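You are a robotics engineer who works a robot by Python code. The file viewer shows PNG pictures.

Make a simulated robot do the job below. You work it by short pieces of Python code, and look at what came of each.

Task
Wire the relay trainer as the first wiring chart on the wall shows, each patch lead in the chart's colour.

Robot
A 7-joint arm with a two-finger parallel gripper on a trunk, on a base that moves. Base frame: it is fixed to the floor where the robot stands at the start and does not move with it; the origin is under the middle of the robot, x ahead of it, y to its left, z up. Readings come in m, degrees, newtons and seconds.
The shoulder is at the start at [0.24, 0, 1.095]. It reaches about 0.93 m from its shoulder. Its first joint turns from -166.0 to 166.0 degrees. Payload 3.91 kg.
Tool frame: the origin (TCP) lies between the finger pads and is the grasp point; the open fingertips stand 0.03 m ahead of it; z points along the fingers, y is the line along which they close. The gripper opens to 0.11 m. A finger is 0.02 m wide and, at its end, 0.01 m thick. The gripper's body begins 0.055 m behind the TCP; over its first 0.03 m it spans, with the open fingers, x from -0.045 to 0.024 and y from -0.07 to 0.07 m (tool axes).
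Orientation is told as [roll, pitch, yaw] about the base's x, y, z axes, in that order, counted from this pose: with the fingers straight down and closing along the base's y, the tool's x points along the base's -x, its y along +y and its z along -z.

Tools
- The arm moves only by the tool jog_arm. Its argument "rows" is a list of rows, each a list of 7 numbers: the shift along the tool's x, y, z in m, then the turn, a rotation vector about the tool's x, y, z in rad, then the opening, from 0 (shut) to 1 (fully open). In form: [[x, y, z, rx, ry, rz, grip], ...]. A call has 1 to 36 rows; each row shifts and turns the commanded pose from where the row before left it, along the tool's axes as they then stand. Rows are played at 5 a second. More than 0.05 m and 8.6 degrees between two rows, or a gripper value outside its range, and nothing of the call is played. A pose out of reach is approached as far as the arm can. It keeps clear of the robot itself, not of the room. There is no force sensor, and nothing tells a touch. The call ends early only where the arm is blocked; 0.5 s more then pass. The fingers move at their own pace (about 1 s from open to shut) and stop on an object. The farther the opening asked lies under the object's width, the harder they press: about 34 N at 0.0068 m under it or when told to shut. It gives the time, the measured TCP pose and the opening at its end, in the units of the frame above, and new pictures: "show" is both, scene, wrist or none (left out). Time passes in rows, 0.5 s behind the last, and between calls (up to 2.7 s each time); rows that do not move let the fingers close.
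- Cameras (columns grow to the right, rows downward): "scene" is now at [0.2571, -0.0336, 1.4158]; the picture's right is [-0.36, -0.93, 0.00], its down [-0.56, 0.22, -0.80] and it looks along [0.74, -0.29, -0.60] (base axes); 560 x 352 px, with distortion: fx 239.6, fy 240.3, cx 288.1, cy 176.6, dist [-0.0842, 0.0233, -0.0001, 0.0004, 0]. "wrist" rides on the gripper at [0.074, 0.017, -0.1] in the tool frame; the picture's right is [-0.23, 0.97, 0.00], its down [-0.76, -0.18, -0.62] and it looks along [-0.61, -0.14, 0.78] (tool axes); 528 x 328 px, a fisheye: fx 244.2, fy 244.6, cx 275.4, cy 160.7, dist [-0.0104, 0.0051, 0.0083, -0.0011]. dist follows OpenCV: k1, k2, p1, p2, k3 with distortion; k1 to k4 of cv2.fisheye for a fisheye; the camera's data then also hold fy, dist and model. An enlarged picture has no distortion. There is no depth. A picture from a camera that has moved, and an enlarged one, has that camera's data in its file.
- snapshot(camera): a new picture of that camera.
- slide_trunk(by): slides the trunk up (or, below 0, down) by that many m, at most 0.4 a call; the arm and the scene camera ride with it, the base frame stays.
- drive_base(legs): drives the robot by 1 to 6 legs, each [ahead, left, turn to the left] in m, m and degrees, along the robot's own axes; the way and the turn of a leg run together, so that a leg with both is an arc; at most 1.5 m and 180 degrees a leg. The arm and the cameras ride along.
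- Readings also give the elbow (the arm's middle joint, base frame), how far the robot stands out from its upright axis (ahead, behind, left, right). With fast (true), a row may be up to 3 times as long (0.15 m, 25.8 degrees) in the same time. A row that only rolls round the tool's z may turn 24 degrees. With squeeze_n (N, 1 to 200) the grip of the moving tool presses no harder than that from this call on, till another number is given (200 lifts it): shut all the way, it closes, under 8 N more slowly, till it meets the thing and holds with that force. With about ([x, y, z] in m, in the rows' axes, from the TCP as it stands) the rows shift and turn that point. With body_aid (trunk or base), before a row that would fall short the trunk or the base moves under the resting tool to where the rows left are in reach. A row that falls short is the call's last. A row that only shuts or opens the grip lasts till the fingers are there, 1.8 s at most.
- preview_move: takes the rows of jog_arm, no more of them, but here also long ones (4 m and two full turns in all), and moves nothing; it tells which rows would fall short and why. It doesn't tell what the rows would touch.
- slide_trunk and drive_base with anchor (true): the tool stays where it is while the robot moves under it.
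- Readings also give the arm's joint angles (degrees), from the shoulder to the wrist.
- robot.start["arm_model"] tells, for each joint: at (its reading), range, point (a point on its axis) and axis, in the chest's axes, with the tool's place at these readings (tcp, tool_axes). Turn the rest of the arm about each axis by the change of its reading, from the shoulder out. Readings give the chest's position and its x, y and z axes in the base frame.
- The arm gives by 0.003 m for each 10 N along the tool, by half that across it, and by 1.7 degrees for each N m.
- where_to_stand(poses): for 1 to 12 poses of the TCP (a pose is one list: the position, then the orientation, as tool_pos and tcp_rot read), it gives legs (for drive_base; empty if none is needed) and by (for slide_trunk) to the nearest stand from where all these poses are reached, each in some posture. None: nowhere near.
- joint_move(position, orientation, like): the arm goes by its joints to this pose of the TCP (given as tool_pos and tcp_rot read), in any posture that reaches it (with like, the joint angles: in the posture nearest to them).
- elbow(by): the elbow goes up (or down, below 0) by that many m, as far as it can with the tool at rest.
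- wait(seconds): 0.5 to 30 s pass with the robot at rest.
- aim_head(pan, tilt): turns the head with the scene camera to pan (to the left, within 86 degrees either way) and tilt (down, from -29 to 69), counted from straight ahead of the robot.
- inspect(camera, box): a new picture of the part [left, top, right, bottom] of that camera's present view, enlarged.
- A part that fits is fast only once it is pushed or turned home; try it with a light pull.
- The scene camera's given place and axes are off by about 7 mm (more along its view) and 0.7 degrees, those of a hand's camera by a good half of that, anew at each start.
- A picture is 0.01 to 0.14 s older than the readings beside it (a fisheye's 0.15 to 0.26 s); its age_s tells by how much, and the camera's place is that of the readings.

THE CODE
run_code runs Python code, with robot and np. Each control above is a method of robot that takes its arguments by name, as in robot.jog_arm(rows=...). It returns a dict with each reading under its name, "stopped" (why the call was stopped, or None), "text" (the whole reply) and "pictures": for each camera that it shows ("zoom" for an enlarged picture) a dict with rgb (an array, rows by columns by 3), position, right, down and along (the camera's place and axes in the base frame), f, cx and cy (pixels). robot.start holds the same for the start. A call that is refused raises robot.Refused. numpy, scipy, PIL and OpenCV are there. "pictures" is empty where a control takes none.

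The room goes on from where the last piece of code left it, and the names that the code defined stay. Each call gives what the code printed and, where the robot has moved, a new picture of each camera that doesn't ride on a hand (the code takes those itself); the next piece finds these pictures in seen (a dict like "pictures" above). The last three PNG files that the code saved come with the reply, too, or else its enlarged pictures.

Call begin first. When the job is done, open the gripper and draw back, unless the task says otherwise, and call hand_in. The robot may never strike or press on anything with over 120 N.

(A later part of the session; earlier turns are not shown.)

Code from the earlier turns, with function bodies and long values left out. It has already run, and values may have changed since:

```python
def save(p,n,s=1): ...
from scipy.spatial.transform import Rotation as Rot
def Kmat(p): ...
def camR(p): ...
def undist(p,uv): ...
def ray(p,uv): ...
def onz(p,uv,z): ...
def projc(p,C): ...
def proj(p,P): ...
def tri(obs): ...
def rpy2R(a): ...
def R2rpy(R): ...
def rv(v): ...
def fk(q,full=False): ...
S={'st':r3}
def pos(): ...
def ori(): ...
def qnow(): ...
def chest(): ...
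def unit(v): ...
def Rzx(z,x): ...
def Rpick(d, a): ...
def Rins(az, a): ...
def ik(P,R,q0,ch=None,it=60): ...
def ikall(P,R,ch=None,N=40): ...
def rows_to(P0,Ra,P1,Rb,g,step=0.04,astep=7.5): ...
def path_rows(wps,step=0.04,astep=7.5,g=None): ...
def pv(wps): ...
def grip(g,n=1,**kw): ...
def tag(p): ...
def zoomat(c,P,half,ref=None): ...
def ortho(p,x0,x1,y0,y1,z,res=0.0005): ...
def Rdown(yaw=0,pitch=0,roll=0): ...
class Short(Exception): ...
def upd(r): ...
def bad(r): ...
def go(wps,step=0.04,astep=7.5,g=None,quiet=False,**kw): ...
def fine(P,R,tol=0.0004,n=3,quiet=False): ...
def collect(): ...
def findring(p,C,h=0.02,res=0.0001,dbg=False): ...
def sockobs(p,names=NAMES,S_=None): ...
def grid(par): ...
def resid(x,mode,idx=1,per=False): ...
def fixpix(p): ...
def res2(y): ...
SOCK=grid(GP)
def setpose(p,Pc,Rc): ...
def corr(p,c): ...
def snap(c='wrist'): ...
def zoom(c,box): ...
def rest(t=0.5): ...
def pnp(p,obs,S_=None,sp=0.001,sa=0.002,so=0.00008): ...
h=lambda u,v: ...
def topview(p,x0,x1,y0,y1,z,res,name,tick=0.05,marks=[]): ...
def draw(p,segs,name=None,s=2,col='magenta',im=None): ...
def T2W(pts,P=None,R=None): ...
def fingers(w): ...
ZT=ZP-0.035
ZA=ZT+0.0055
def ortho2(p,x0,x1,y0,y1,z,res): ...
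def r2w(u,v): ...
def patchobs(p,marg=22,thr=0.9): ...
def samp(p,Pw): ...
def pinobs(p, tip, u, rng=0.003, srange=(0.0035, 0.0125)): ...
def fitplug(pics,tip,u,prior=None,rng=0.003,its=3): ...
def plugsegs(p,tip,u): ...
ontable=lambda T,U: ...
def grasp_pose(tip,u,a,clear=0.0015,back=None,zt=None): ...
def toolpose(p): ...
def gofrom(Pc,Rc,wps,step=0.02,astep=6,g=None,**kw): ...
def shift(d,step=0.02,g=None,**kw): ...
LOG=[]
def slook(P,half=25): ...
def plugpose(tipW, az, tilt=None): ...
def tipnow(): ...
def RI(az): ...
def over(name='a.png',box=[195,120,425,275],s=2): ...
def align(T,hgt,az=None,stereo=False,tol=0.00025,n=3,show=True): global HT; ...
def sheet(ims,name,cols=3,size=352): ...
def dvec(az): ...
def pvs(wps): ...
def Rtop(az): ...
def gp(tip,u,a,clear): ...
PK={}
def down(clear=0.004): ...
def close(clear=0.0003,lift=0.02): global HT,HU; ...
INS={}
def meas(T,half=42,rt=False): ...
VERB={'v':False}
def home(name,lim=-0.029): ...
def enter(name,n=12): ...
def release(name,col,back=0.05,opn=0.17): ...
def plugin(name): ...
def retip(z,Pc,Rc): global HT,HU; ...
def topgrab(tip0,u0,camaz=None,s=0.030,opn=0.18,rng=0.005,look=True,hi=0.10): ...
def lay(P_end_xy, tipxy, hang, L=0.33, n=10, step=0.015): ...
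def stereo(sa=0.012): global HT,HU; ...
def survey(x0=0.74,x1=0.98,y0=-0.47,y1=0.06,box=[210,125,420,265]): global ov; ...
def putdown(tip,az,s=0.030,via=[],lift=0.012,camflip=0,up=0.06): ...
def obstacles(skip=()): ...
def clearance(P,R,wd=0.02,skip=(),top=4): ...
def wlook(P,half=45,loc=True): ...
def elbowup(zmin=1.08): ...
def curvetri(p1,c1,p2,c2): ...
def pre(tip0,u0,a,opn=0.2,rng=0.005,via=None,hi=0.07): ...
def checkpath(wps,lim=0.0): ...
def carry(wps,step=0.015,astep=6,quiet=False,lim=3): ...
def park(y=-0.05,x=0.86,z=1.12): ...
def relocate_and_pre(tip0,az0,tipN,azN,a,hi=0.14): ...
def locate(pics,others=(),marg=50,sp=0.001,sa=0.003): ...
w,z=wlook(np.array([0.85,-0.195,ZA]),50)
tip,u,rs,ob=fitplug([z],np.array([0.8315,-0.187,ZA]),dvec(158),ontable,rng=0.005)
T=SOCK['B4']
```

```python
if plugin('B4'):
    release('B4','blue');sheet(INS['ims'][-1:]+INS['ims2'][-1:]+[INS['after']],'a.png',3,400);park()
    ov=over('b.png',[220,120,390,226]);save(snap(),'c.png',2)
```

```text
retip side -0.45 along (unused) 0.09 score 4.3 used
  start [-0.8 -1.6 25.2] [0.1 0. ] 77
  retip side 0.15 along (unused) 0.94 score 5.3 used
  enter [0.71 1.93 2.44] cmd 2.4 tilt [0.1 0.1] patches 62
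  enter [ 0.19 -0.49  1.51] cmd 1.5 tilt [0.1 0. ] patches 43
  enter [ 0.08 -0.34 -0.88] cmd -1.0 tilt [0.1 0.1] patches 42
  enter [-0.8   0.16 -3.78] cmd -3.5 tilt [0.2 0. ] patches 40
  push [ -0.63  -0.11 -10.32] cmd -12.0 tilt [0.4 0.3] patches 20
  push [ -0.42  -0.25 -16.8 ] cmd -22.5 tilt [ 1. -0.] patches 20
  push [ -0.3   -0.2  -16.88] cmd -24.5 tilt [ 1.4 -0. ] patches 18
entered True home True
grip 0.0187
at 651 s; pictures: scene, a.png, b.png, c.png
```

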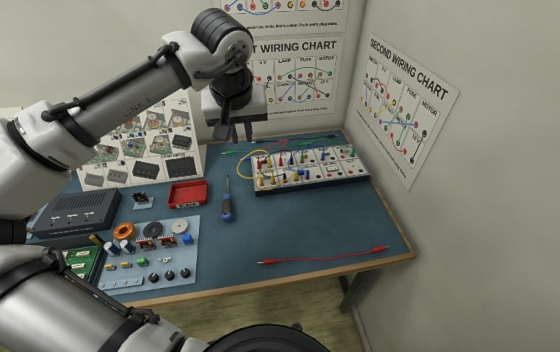

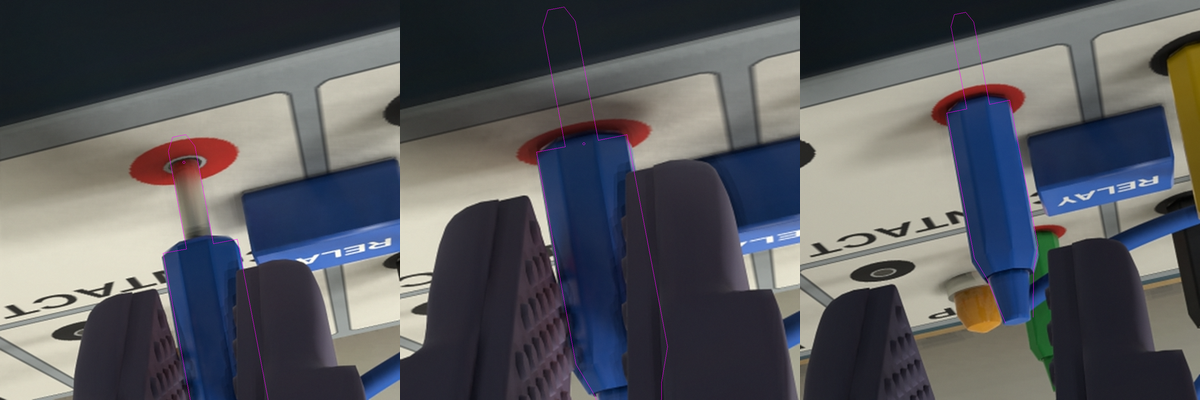

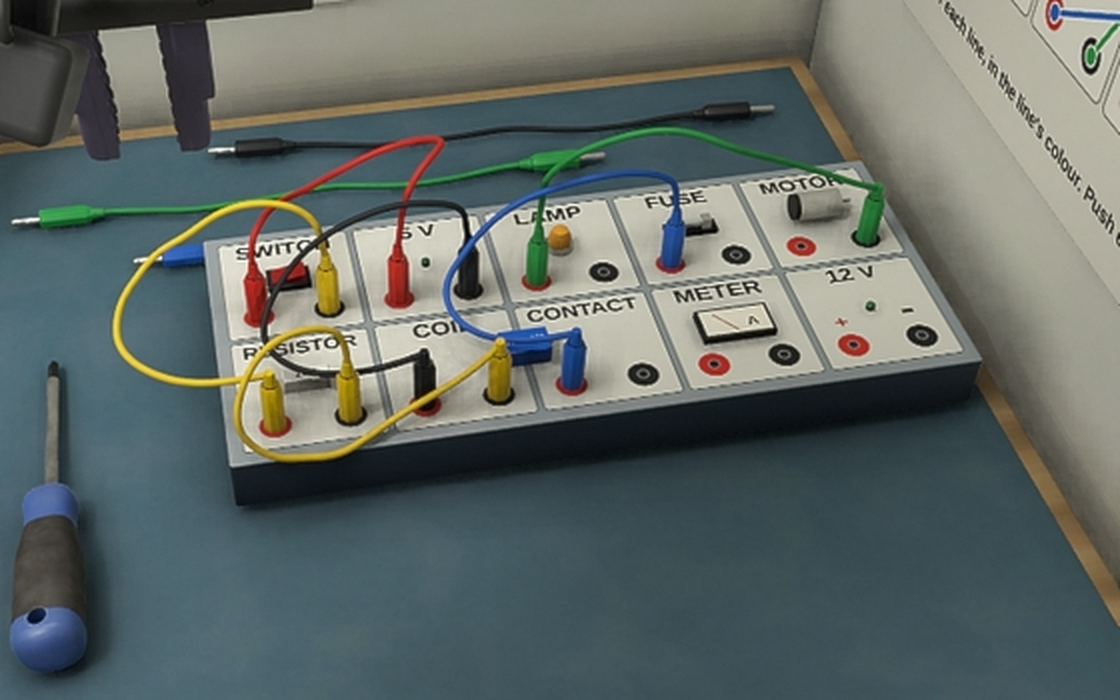

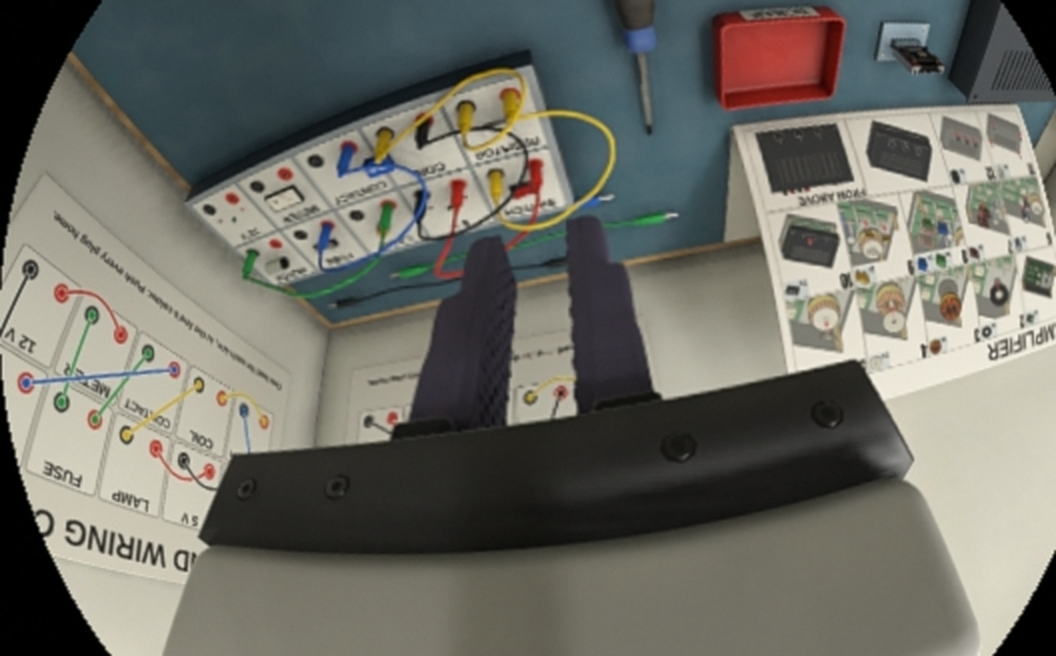

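```python
survey(0.66,0.80,-0.47,0.0,[230,200,420,300])
```

```text
at 651 s; pictures: b.png, c.png
```

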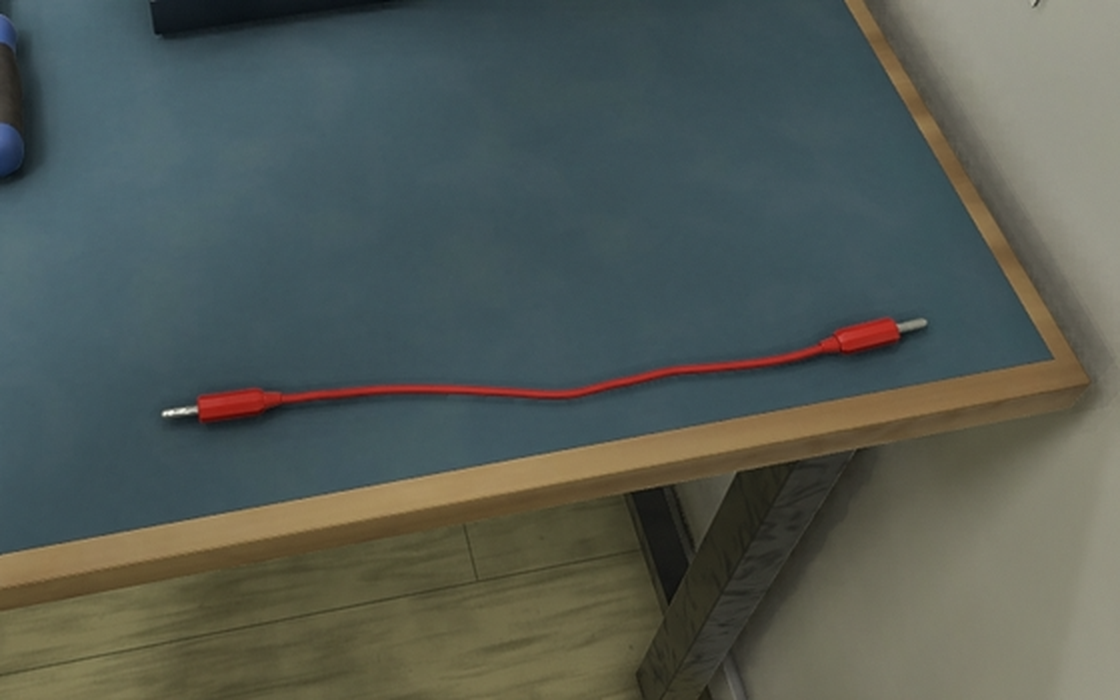

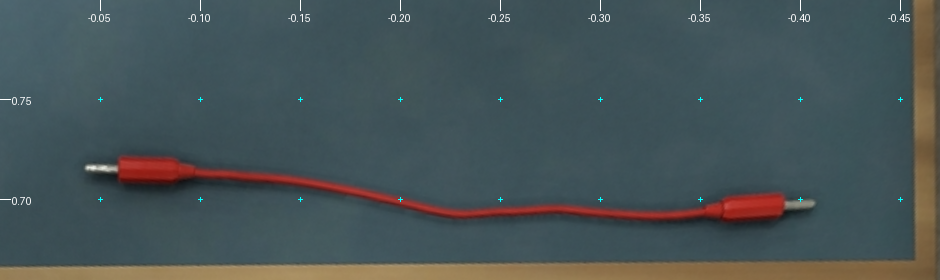

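```python
go([([0.76,-0.28,1.0],Rtop(120))],quiet=True)
Pt=np.array([0.698,-0.377,ZT+0.031]);print(clearance(Pt,Rtop(94)),clearance(np.array([0.86,-0.395,ZT+0.031]),Rtop(88)),pvs([(Pt+[0,0,0.1],Rtop(94)),(Pt,None),([0.86,-0.395,ZT+0.031],Rtop(88))]))
if not topgrab([0.698,-0.407],dvec(274),camaz=90): raise Exception('no grip')
putdown([0.86,-0.425],268,camflip=180)
go([([0.86,-0.3,0.98],Rtop(120)),([0.86,-0.3,0.98],Rtop(200))],quiet=True)
pre([0.86,-0.425],dvec(268),35,opn=0.19,via=[([0.86,-0.32,0.96],Rpick(dvec(255),55))]);down()
sheet([PK['im'],PK['im2']],'a.png',2,600);save(PK['w'],'b.png',2)
```

```text
[(43.5, 'wall', 'wrist'), (190.7, 'trainer', 'body'), (226.3, 'meter', 'body'), (233.2, 'B4', 'body')] [(27.5, 'wall', 'wrist'), (54.1, 'trainer', 'body'), (73.7, 'meter', 'body'), (88.7, 'B4', 'cam')] ok
at [ 0.696  -0.375   0.8669] err mm [ 0.1  2.1 -1.7] deg [-0.2  0.2  0.1] w 0.0197 q [-11  93  96 120 -90 -83 -23] elb [ 0.77 -0.02  1.12]
plug [ 0.6997 -0.4085  0.8081] -86.0 score 5.8
grip 0.0139
grip 0.0097
at [ 0.8615 -0.3933  0.8334] err mm [ 0.5  1.7 -1. ] deg [-0.  -0.4  0.4] w 0.0097 q [ -8  87  98  89 -87 -82  10] elb [ 0.78 -0.04  1.09]
grip 0.019
elbow [0.73 0.12 1.11] q [ -34   89   88  104 -112  -65 -140]
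elbow [0.72 0.12 1.05] q [ -36   81   98  107 -109  -35 -143]
at [ 0.8614 -0.3728  0.8577] err mm [-0.4  0.4  1.7] deg [ 0.1 -0.1 -0.1] w 0.0208 q [ -36   77  101  104 -107  -34 -140] elb [0.71 0.12 1.03]
plug [ 0.865  -0.4243  0.8081] az -83.5 score 6.8
plug moved mm [ 0. -0.  0.] az -83.5 score 6.3 corner mm cam 4.6 tcp 1.4 in tool [0.0092 0.0013 0.0559] [0.5724 0.0021 0.82  ]
at 678 s; pictures: scene, a.png, b.png
```

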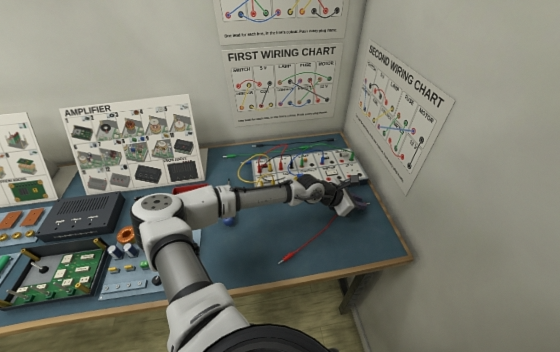

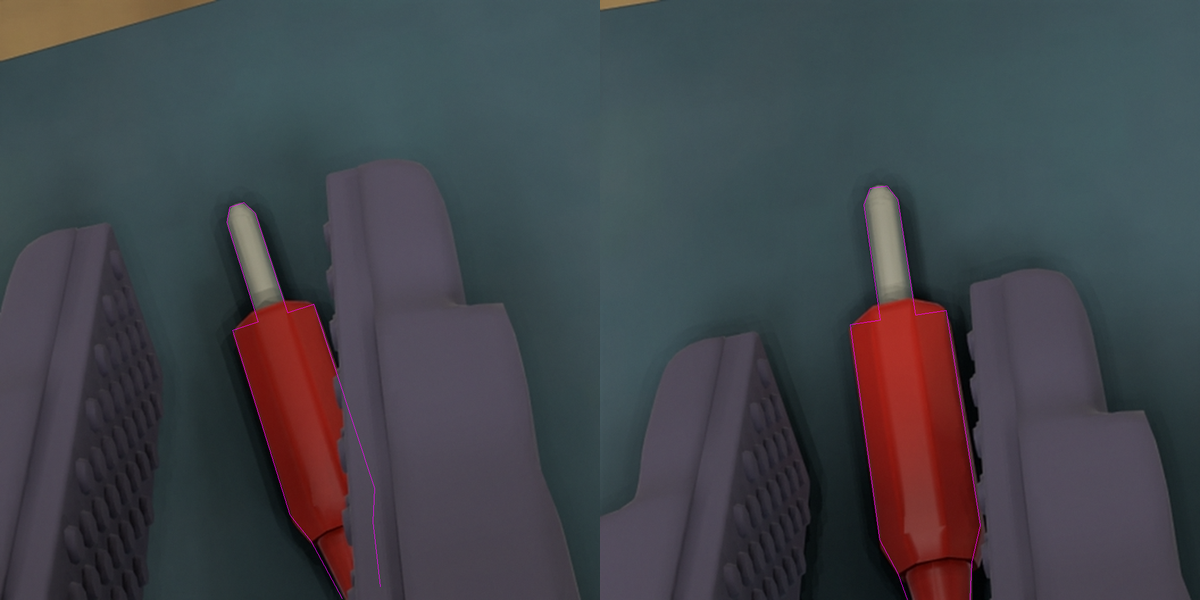

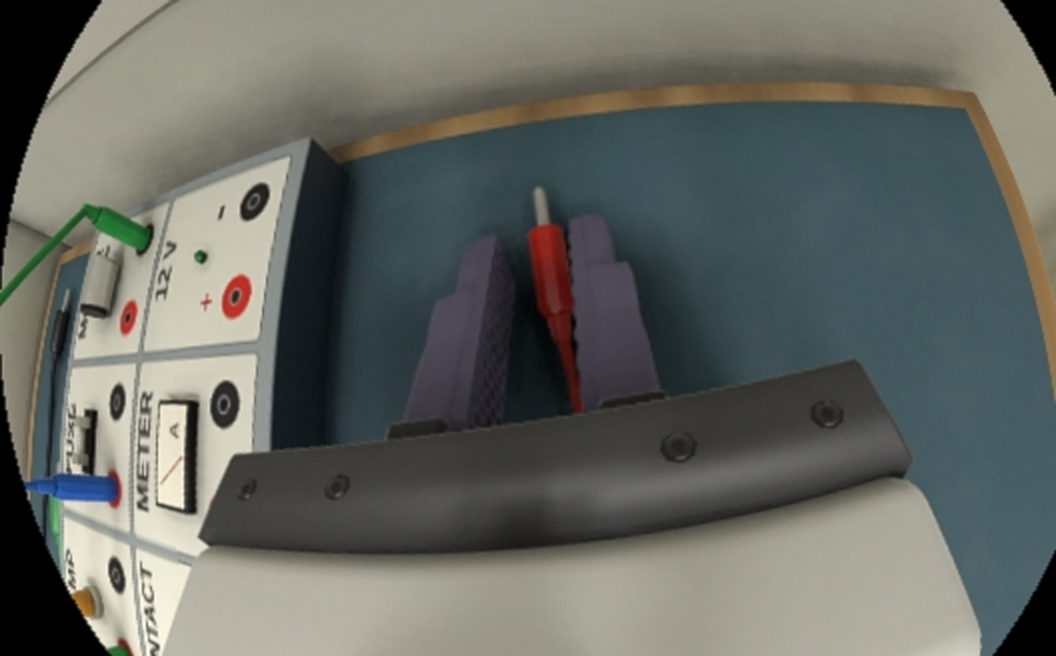

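```python
close();stereo()
sheet([PK['im3'],PK['im4'],PK['im5']],'c.png',3,400)
T=SOCK['T7'];print(clearance(*plugpose(T-[0,0,0.017],185)))
carry([([0.88,-0.37,0.862],None),([0.93,-0.36,0.868],RI(188)),([0.99,-0.352,0.868],RI(186)),(T+[0,0,0.025],None)]);rest()
over('a.png',[220,130,420,255]);save(snap(),'b.png',2)
```

```text
grip 0.0135
grip 0.0094
held (bench) [ 0.0137 -0.      0.0533] [0.5725 0.0021 0.8199] angle 34.9
held (stereo) [ 0.0136 -0.      0.0534] [0.5728 0.002  0.8197] max res 0.4 scores [6.6, 4.6] patches 56 used
[(4.0, 'trainer', 'fingerA'), (9.5, 'T6', 'fA2'), (14.3, 'fuse', 'fingerA'), (21.6, 'meter', 'fA2')]
path clearance (24.2, 'T6', 'fingerA', array([ 1.048, -0.346,  0.863]))
tip [ 1.0484 -0.3461  0.8644] w 0.0094 q [ -8 103 109  84 -68 -69 -90] elb [ 0.77 -0.04  1.18]
at 691 s; pictures: scene, c.png, a.png, b.png
```

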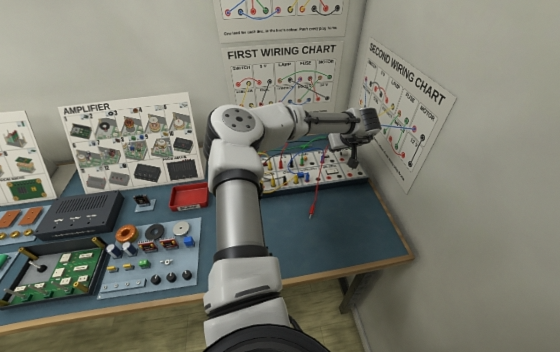

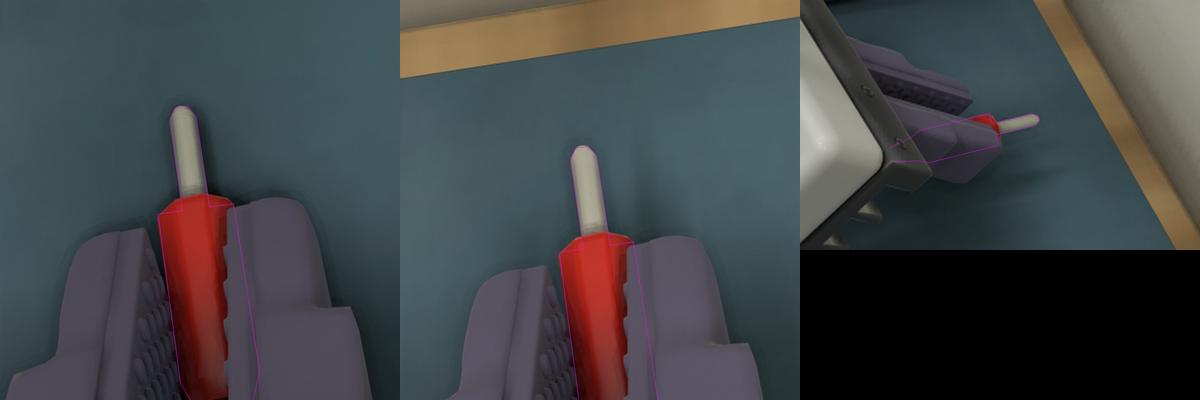

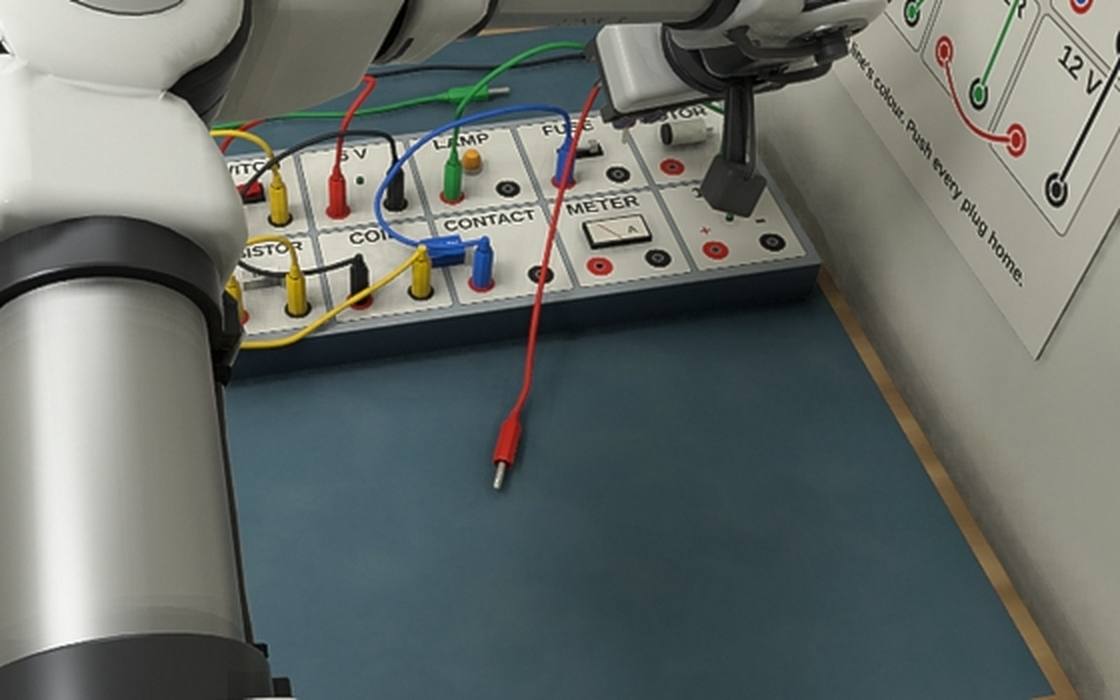

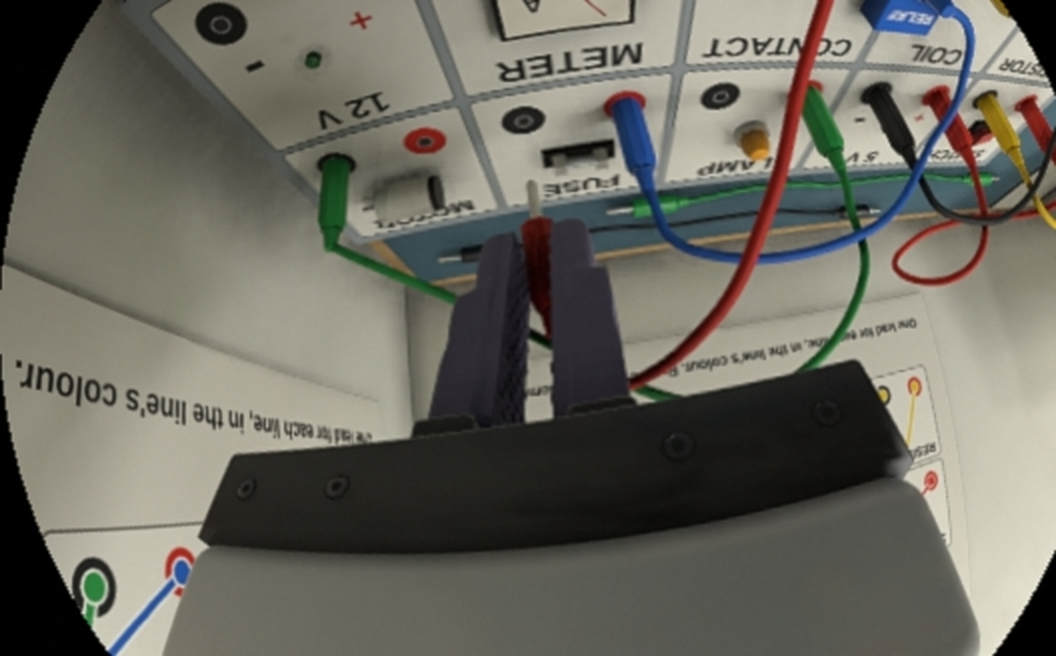

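```python
if plugin('T7'):
    release('T7','red');sheet(INS['ims'][-1:]+INS['ims2'][-1:]+[INS['after']],'a.png',3,400);park();survey()
```

```text
retip side 0.1 along (unused) 0.14 score 5.4 used
  start [ 0.5 -0.4 26.8] [ 0.3 -0.1] 45
  retip side 0.01 along (unused) 0.93 score 4.4 used
  enter [-1.93 -0.42  5.09] cmd 5.1 tilt [-0.2  0. ] patches 46
  enter [ 0.1  -0.8   3.02] cmd 3.0 tilt [-0.2  0. ] patches 43
  enter [ 1.06 -0.13 -0.52] cmd 0.5 tilt [-0.2  0. ] patches 42
  enter [ 0.61 -0.14 -2.56] cmd -2.0 tilt [-0.2  0.1] patches 40
  enter [ 0.18 -0.07 -4.36] cmd -4.5 tilt [-0.2  0.1] patches 39
  push [  0.16  -0.1  -10.65] cmd -12.0 tilt [0. 0.] patches 35
  push [  0.26  -0.2  -16.54] cmd -22.5 tilt [0.4 0. ] patches 34
  push [  0.24  -0.23 -17.41] cmd -24.5 tilt [ 0.4 -0.1] patches 36
  push [  0.25  -0.22 -17.36] cmd -26.0 tilt [ 0.7 -0.1] patches 36
entered True home True
grip 0.0186
at 711 s; pictures: scene, a.png, b.png, c.png
```

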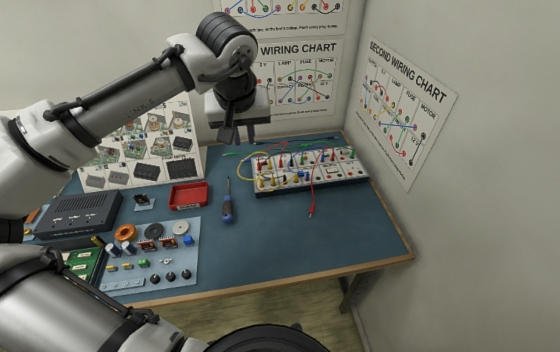

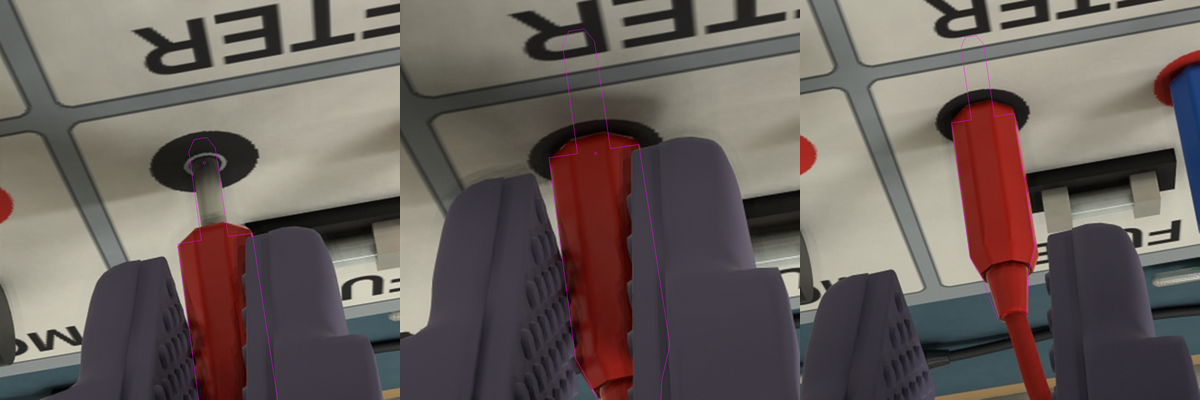

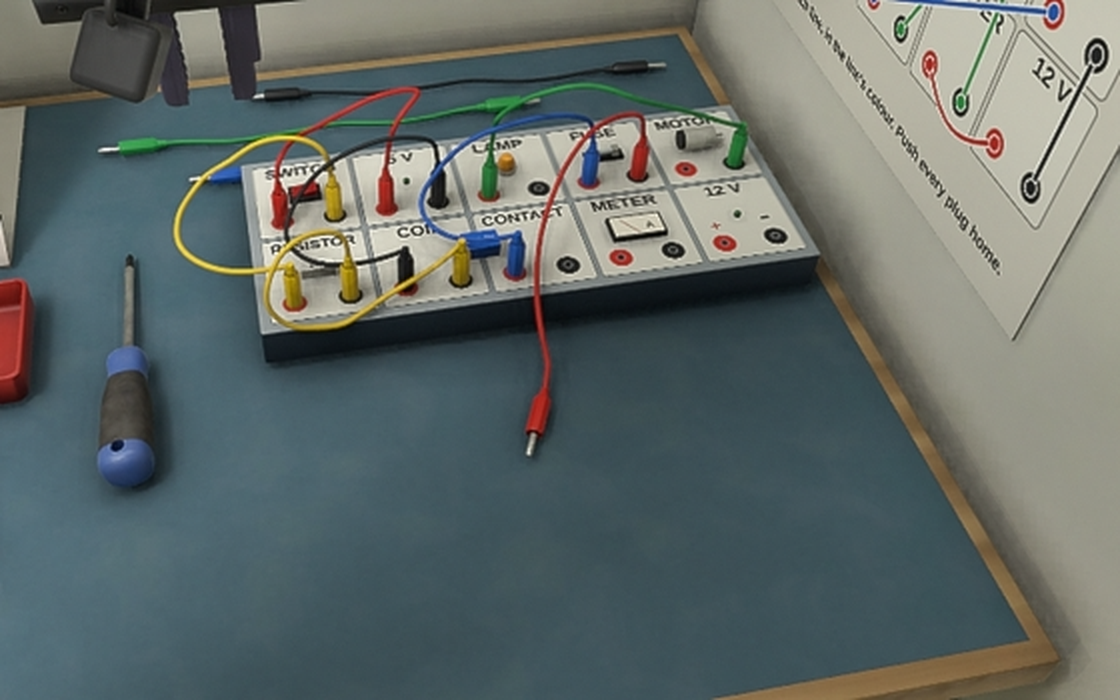

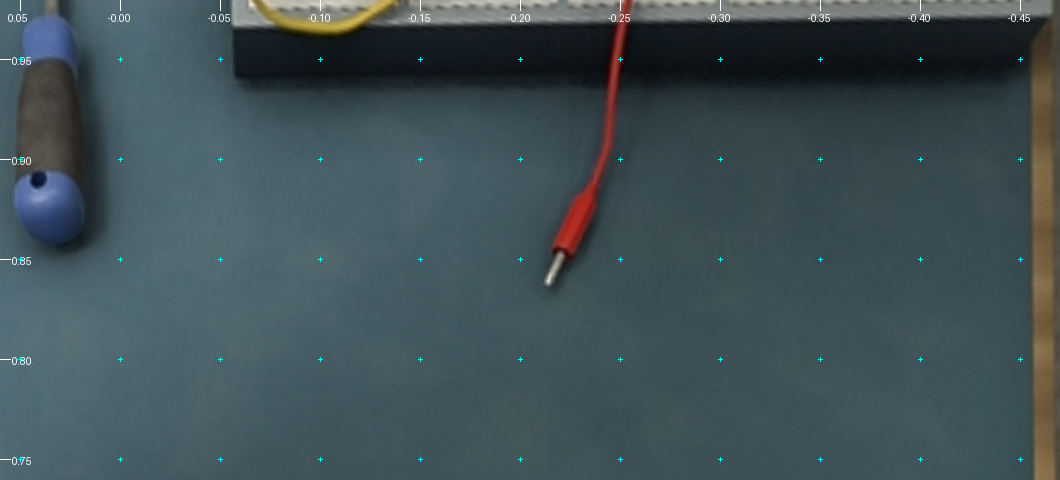

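```python
for tip_,az_ in (([0.82,-0.285],168),([0.82,-0.31],180)):
  for a in (47,):
    Pg,Rg=gp(np.r_[tip_,ZA],dvec(az_),a,0);print(tip_,az_,a,clearance(Pg,Rg,top=3),pvs([(Pg+[0,0,0.14],Rg),(Pg,Rg)])[:60])
relocate_and_pre([0.837,-0.213],154,[0.82,-0.305],177,47)
```

```text
[0.82, -0.285] 168 47 [(6.4, 'trainer', 'box'), (16.8, 'B4', 'body'), (24.7, 'meter', 'box')] ok
[0.82, -0.31] 180 47 [(6.5, 'trainer', 'box'), (17.8, 'B4', 'body'), (23.8, 'meter', 'box')] ok
[(6.4, 'trainer', 'box'), (18.1, 'B4', 'body'), (23.7, 'meter', 'box'), (39.3, 'T6', 'wrist')]
at [ 0.8637 -0.2279  0.8631] err mm [-0.3 -1.7 -5.5] deg [0.  0.1 0.2] w 0.0194 q [-33  93  96 108 -90 -84 -49] elb [0.74 0.11 1.11]
plug [ 0.8378 -0.2131  0.8081] 154.6 score 7.2
grip 0.0137
grip 0.0096
at [ 0.8516 -0.3071  0.8361] err mm [ 1.6 -0.5  1.7] deg [-0.1 -0.2 -0.1] w 0.0096 q [-22  89  97 103 -88 -83 -78] elb [0.76 0.04 1.09]
grip 0.0186
ok
at [ 0.8666 -0.309   0.8604] err mm [-2.6 -1.4  1.1] deg [ 0.   0.1 -0.2] w 0.0205 q [  -8   84   96   62 -122 -108  -55] elb [ 0.78 -0.05  1.06]
plug [ 0.8219 -0.3053  0.8081] az 178.2 score 6.7
plug moved mm [-0.4 -0.5  0. ] az 178.1 score 6.7 corner mm cam 5.3 tcp 3.9 in tool [0.0169 0.0002 0.0545] [ 0.7362 -0.0019  0.6767]
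at 731 s; pictures: scene, a.png, b.png
```

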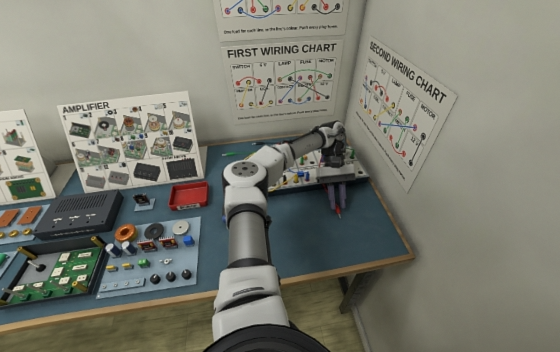

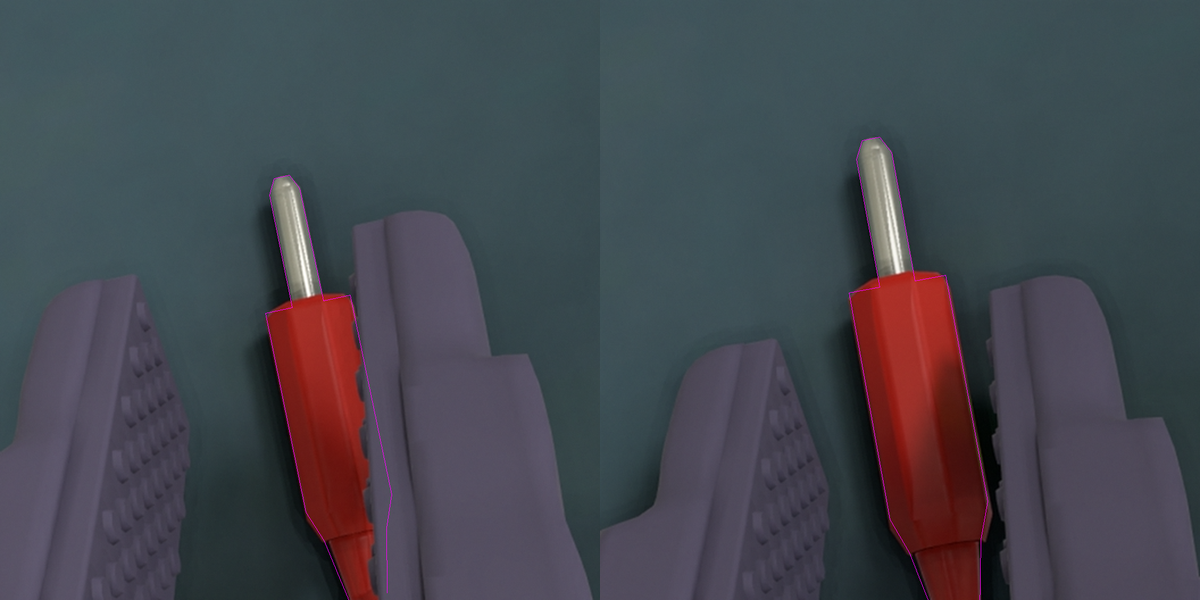

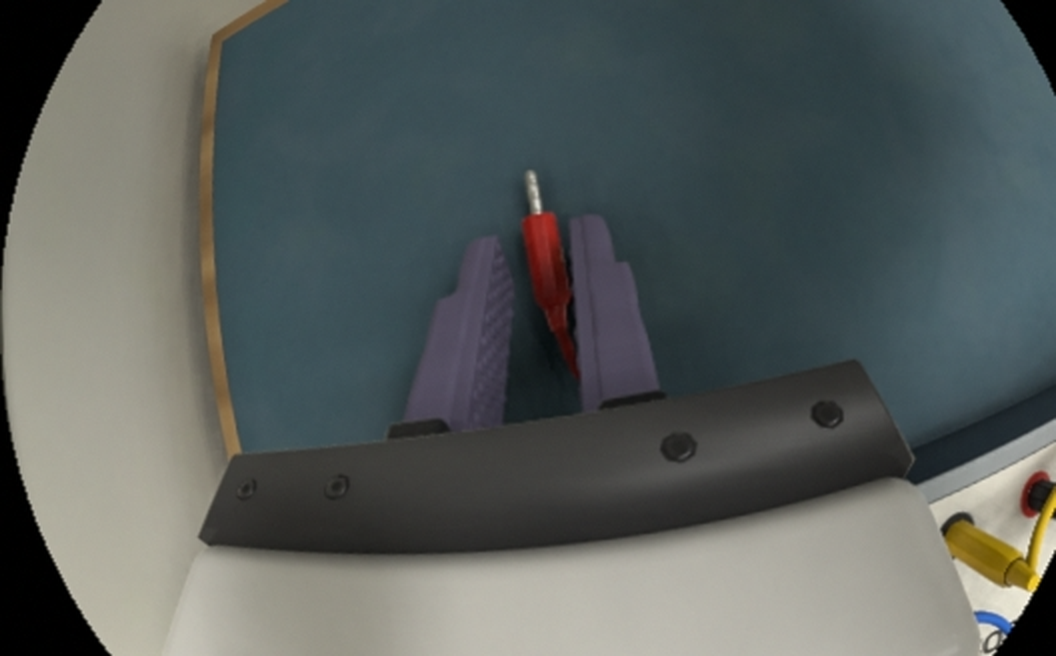

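```python
close(lift=0.04);stereo()
sheet([PK['im3'],PK['im4'],PK['im5']],'c.png',3,400)
T=SOCK['B8'];print(clearance(*plugpose(T-[0,0,0.017],172)))
carry([([0.85,-0.31,0.878],None),([0.91,-0.36,0.885],RI(174)),([1.02,-0.385,0.878],None),(T+[0,0,0.035],None),(T+[0,0,0.022],None)]);rest()
over('a.png',[240,130,420,243]);save(snap(),'b.png',2)
```

```text
grip 0.0137
grip 0.0097
held (bench) [0.0209 0.0003 0.0501] [0.7309 0.0057 0.6824] angle 47.0
held (stereo) [0.0206 0.0002 0.0511] [0.7303 0.0054 0.6831] max res 1.0 scores [5.3, 5.8] patches 0 NOT used
[(4.4, 'trainer', 'fingerA'), (16.6, 'meter', 'fingerA'), (44.3, 'wall', 'body'), (67.0, 'T7', 'fingerA')]
path clearance (39.6, 'B4', 'body', array([ 0.836, -0.307,  0.863]))
tip [ 0.9689 -0.3894  0.8592] w 0.0097 q [ -10  103  107  105  -50  -72 -102] elb [ 0.77 -0.03  1.17]
at 743 s; pictures: scene, c.png, a.png, b.png
```

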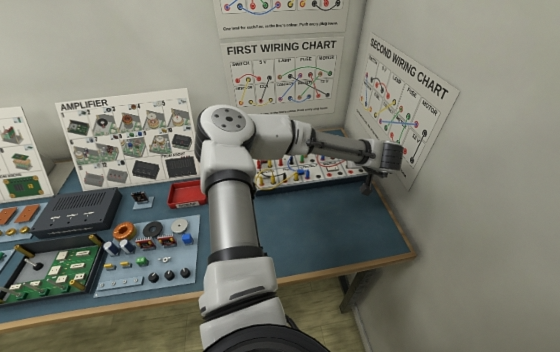

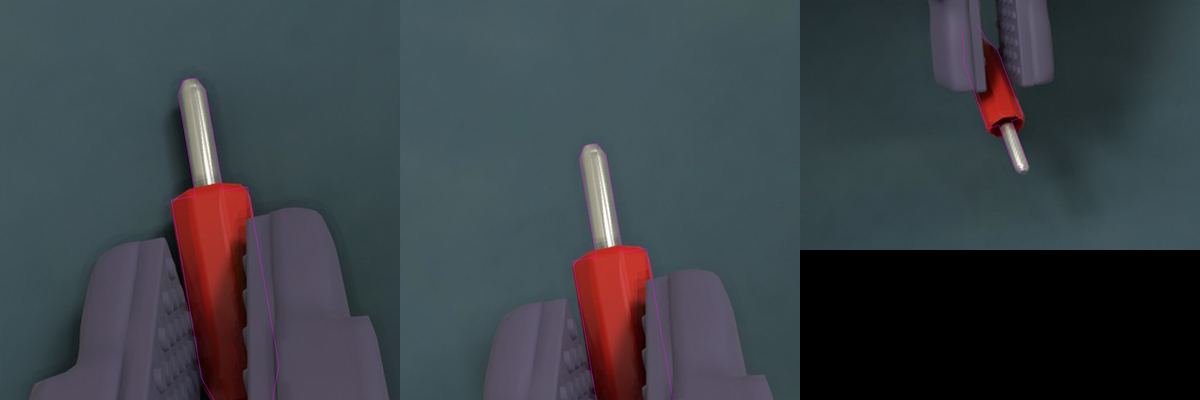

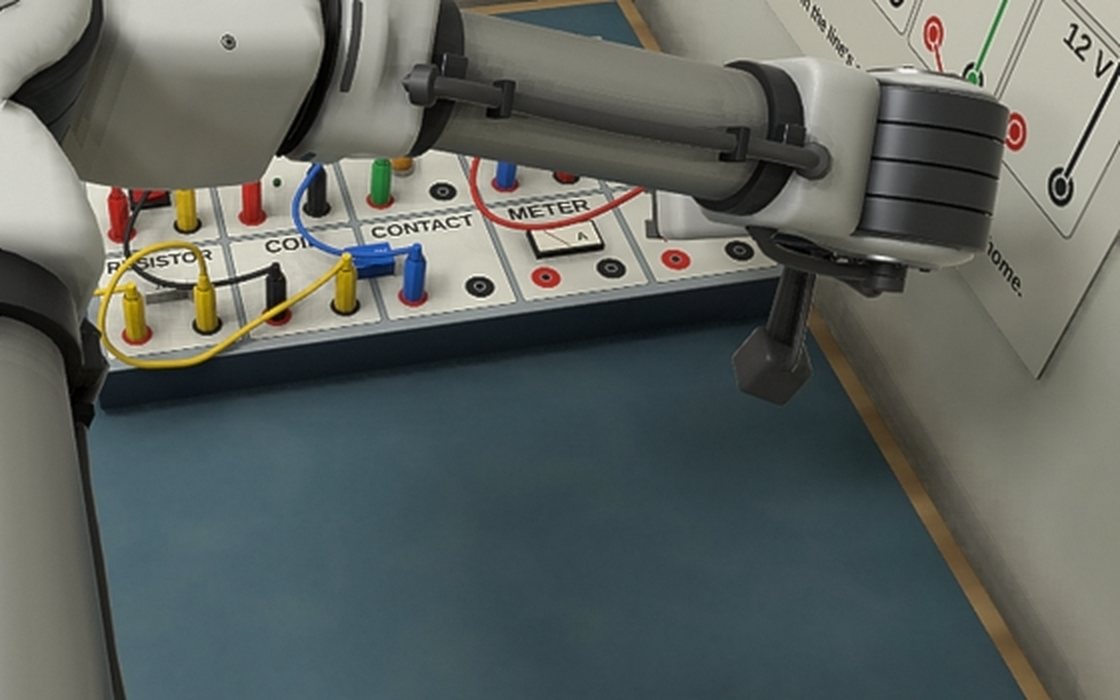

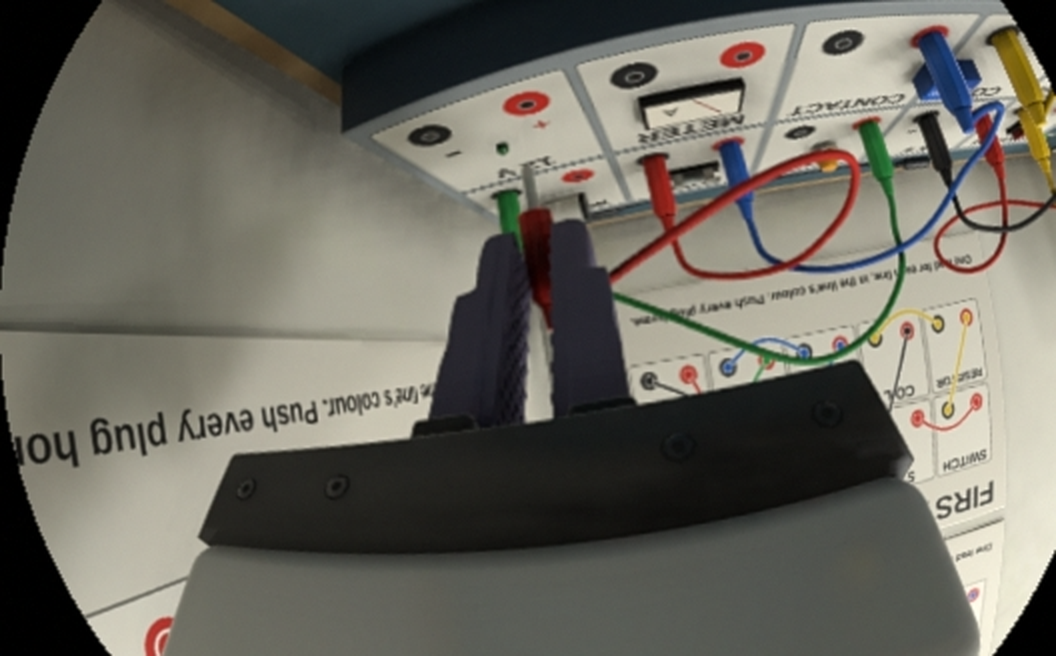

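```python
HT=np.array([0.0207,0.0003,0.0506])
if plugin('B8'):
    release('B8','red');sheet(INS['ims'][-1:]+INS['ims2'][-1:]+[INS['after']],'a.png',3,400);park()
    ov=over('b.png',[220,120,390,226]);save(snap(),'c.png',2);print(S['st']['text'])
```

```text
retip side 0.2 along (unused) 0.64 score 4.0 used
  start [ 0.2 -3.8 22.8] [-0.3 -0.4] 78
  retip side -0.05 along (unused) 1.04 score 6.2 used
  enter [0.08 1.29 3.04] cmd 3.0 tilt [-0.2  0.1] patches 58
  enter [0.09 0.56 1.66] cmd 1.5 tilt [-0.2  0.1] patches 56
  enter [-0.01  0.63 -1.07] cmd -1.0 tilt [-0.2  0.1] patches 55
  enter [ 0.02  0.37 -3.08] cmd -3.5 tilt [-0.2  0. ] patches 52
  push [ 0.16  0.09 -9.67] cmd -12.0 tilt [0.2 0.1] patches 39
  push [  0.24   0.07 -16.53] cmd -22.5 tilt [0.5 0.1] patches 35
  push [  0.28   0.03 -17.33] cmd -24.5 tilt [0.6 0.1] patches 35
  push [  0.43  -0.03 -17.35] cmd -26.0 tilt [ 1.  -0.1] patches 35
entered True home True
grip 0.0185
t: 762.5
tool_pos: [0.8613, -0.0485, 1.1185]
tcp_rot: [-0.1, -20.1, 0.0]
grip_width: 0.0185
joint angles: [-64.2, 105.9, 64.6, 117.4, -99.2, -93.3, -57.4]
elbow: [0.5918, 0.2363, 1.2084]
trunk travel left (down, up): [-0.611, 0.072]
robot x, y, heading: [0.1769, -0.0578, -0.1]
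stands out: [0.71, 0.34, 0.361, 0.34]
chest position: [0.3145, -0.0599, 1.0952]
chest axes: [[1.0, 0.0011, 0.0], [-0.0011, 1.0, 0.0001], [0.0, -0.0001, 1.0]]
head pan, tilt: [-10.1, 45.0]
at 762 s; pictures: scene, a.png, b.png, c.png
```

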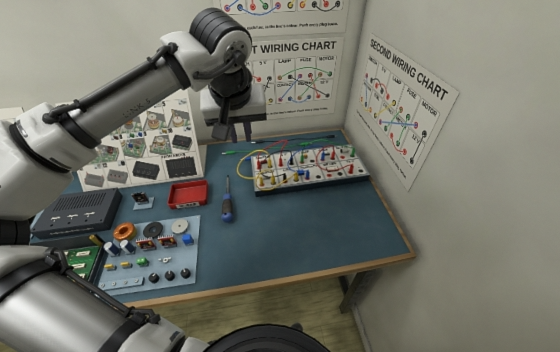

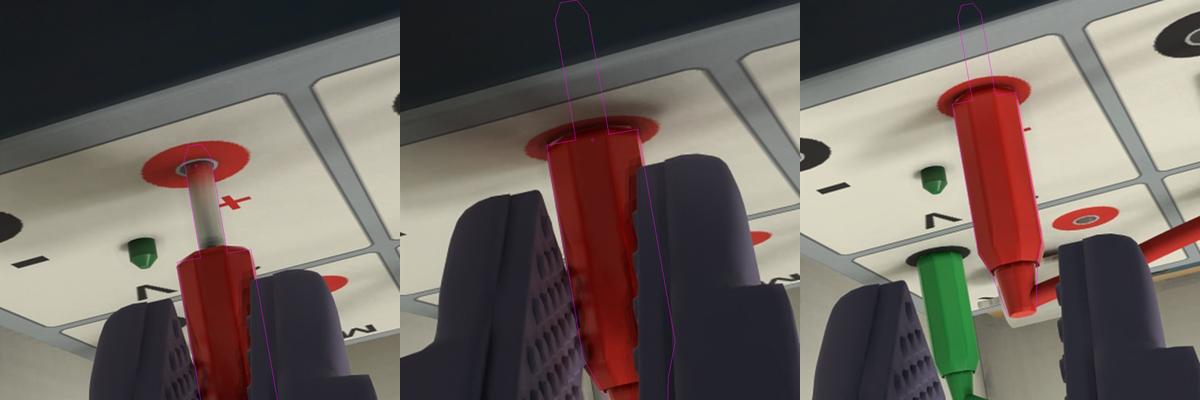

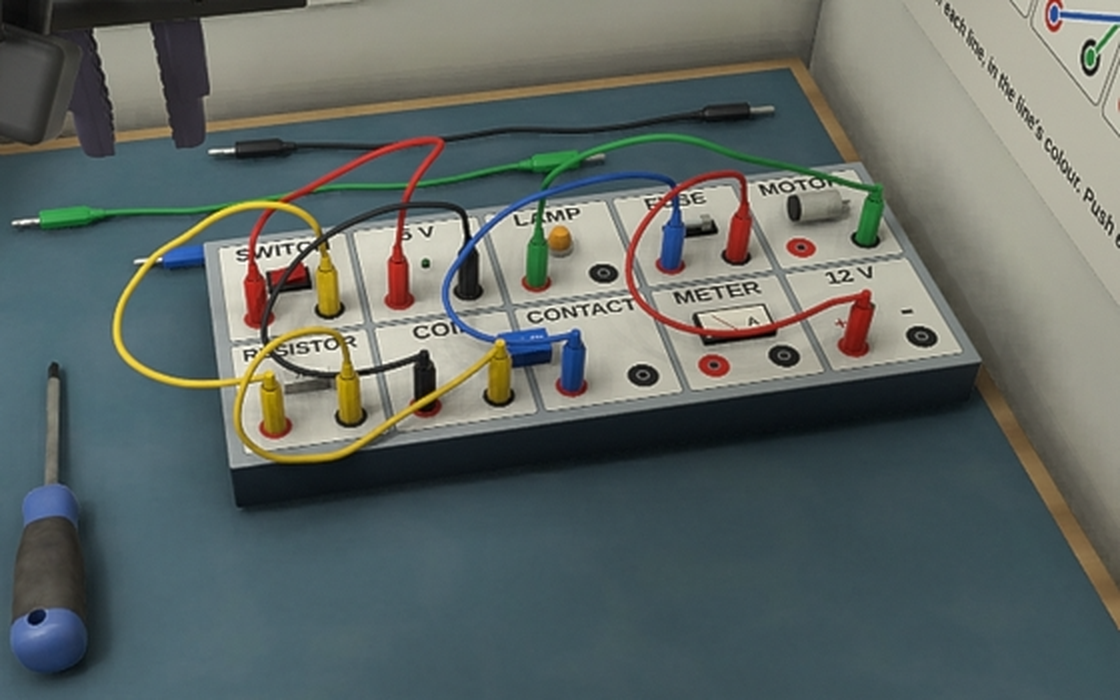

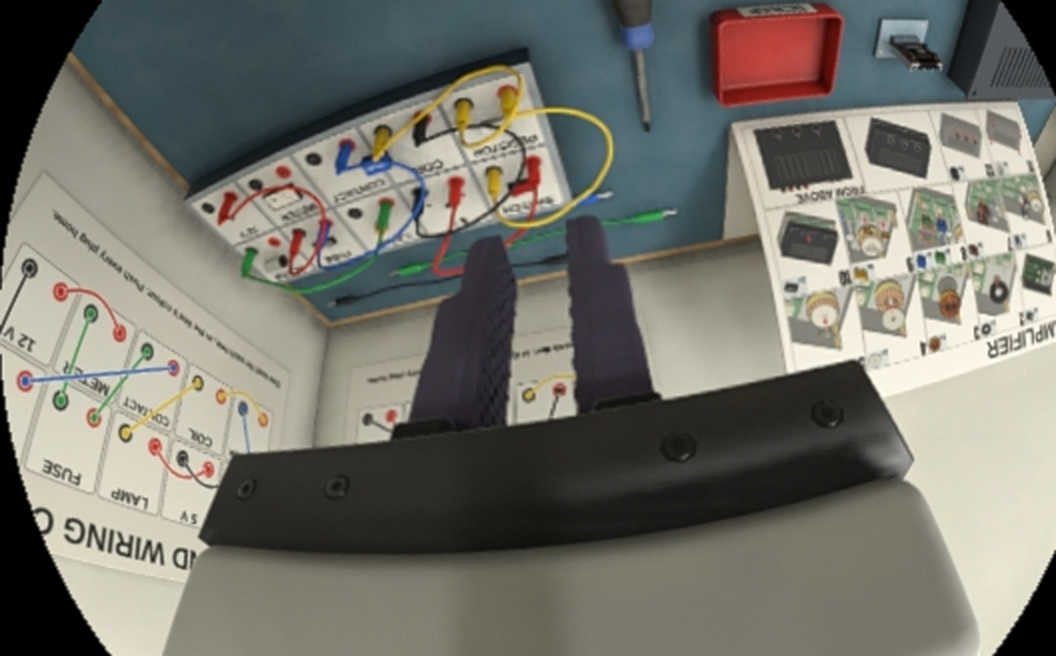

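```python
r=upd(robot.drive_base(legs=[[0.12,0,0]]));print(r['text'])
go([([1.14,-0.12,1.06],Rins(180,0))]);
VERB['v']=True
w,z=wlook(np.array([1.17,-0.1,ZA]),70);VERB['v']=False
save(w,'a.png',2);topview(w,1.0,1.32,-0.5,0.15,ZA,0.0006,'b.png')
```

```text
t: 764.0
tool_pos: [0.9819, -0.0488, 1.1168]
tcp_rot: [-0.1, -20.1, 0.0]
grip_width: 0.0185
joint angles: [-64.2, 105.9, 64.7, 117.4, -99.2, -93.3, -57.4]
elbow: [0.7107, 0.2365, 1.2082]
trunk travel left (down, up): [-0.611, 0.071]
robot x, y, heading: [0.2943, -0.0602, 0.1]
stands out: [0.71, 0.34, 0.361, 0.34]
chest position: [0.4362, -0.0585, 1.0962]
chest axes: [[1.0, 0.001, -0.0005], [-0.001, 1.0, 0.0], [0.0005, 0.0, 1.0]]
head pan, tilt: [-10.1, 45.0]
at [ 1.1424 -0.1168  1.0582] err mm [ 2.4  3.2 -1.8] deg [ 0.1  0.2 -0. ] w 0.0185 q [ -30  104   83   69 -101 -102  -41] elb [0.85 0.08 1.19]
locate wrist 51 [-0.3 -1.2  0.4] [ 0.11  0.02 -0.03] 0.058
at 766 s; pictures: scene, a.png, b.png
```

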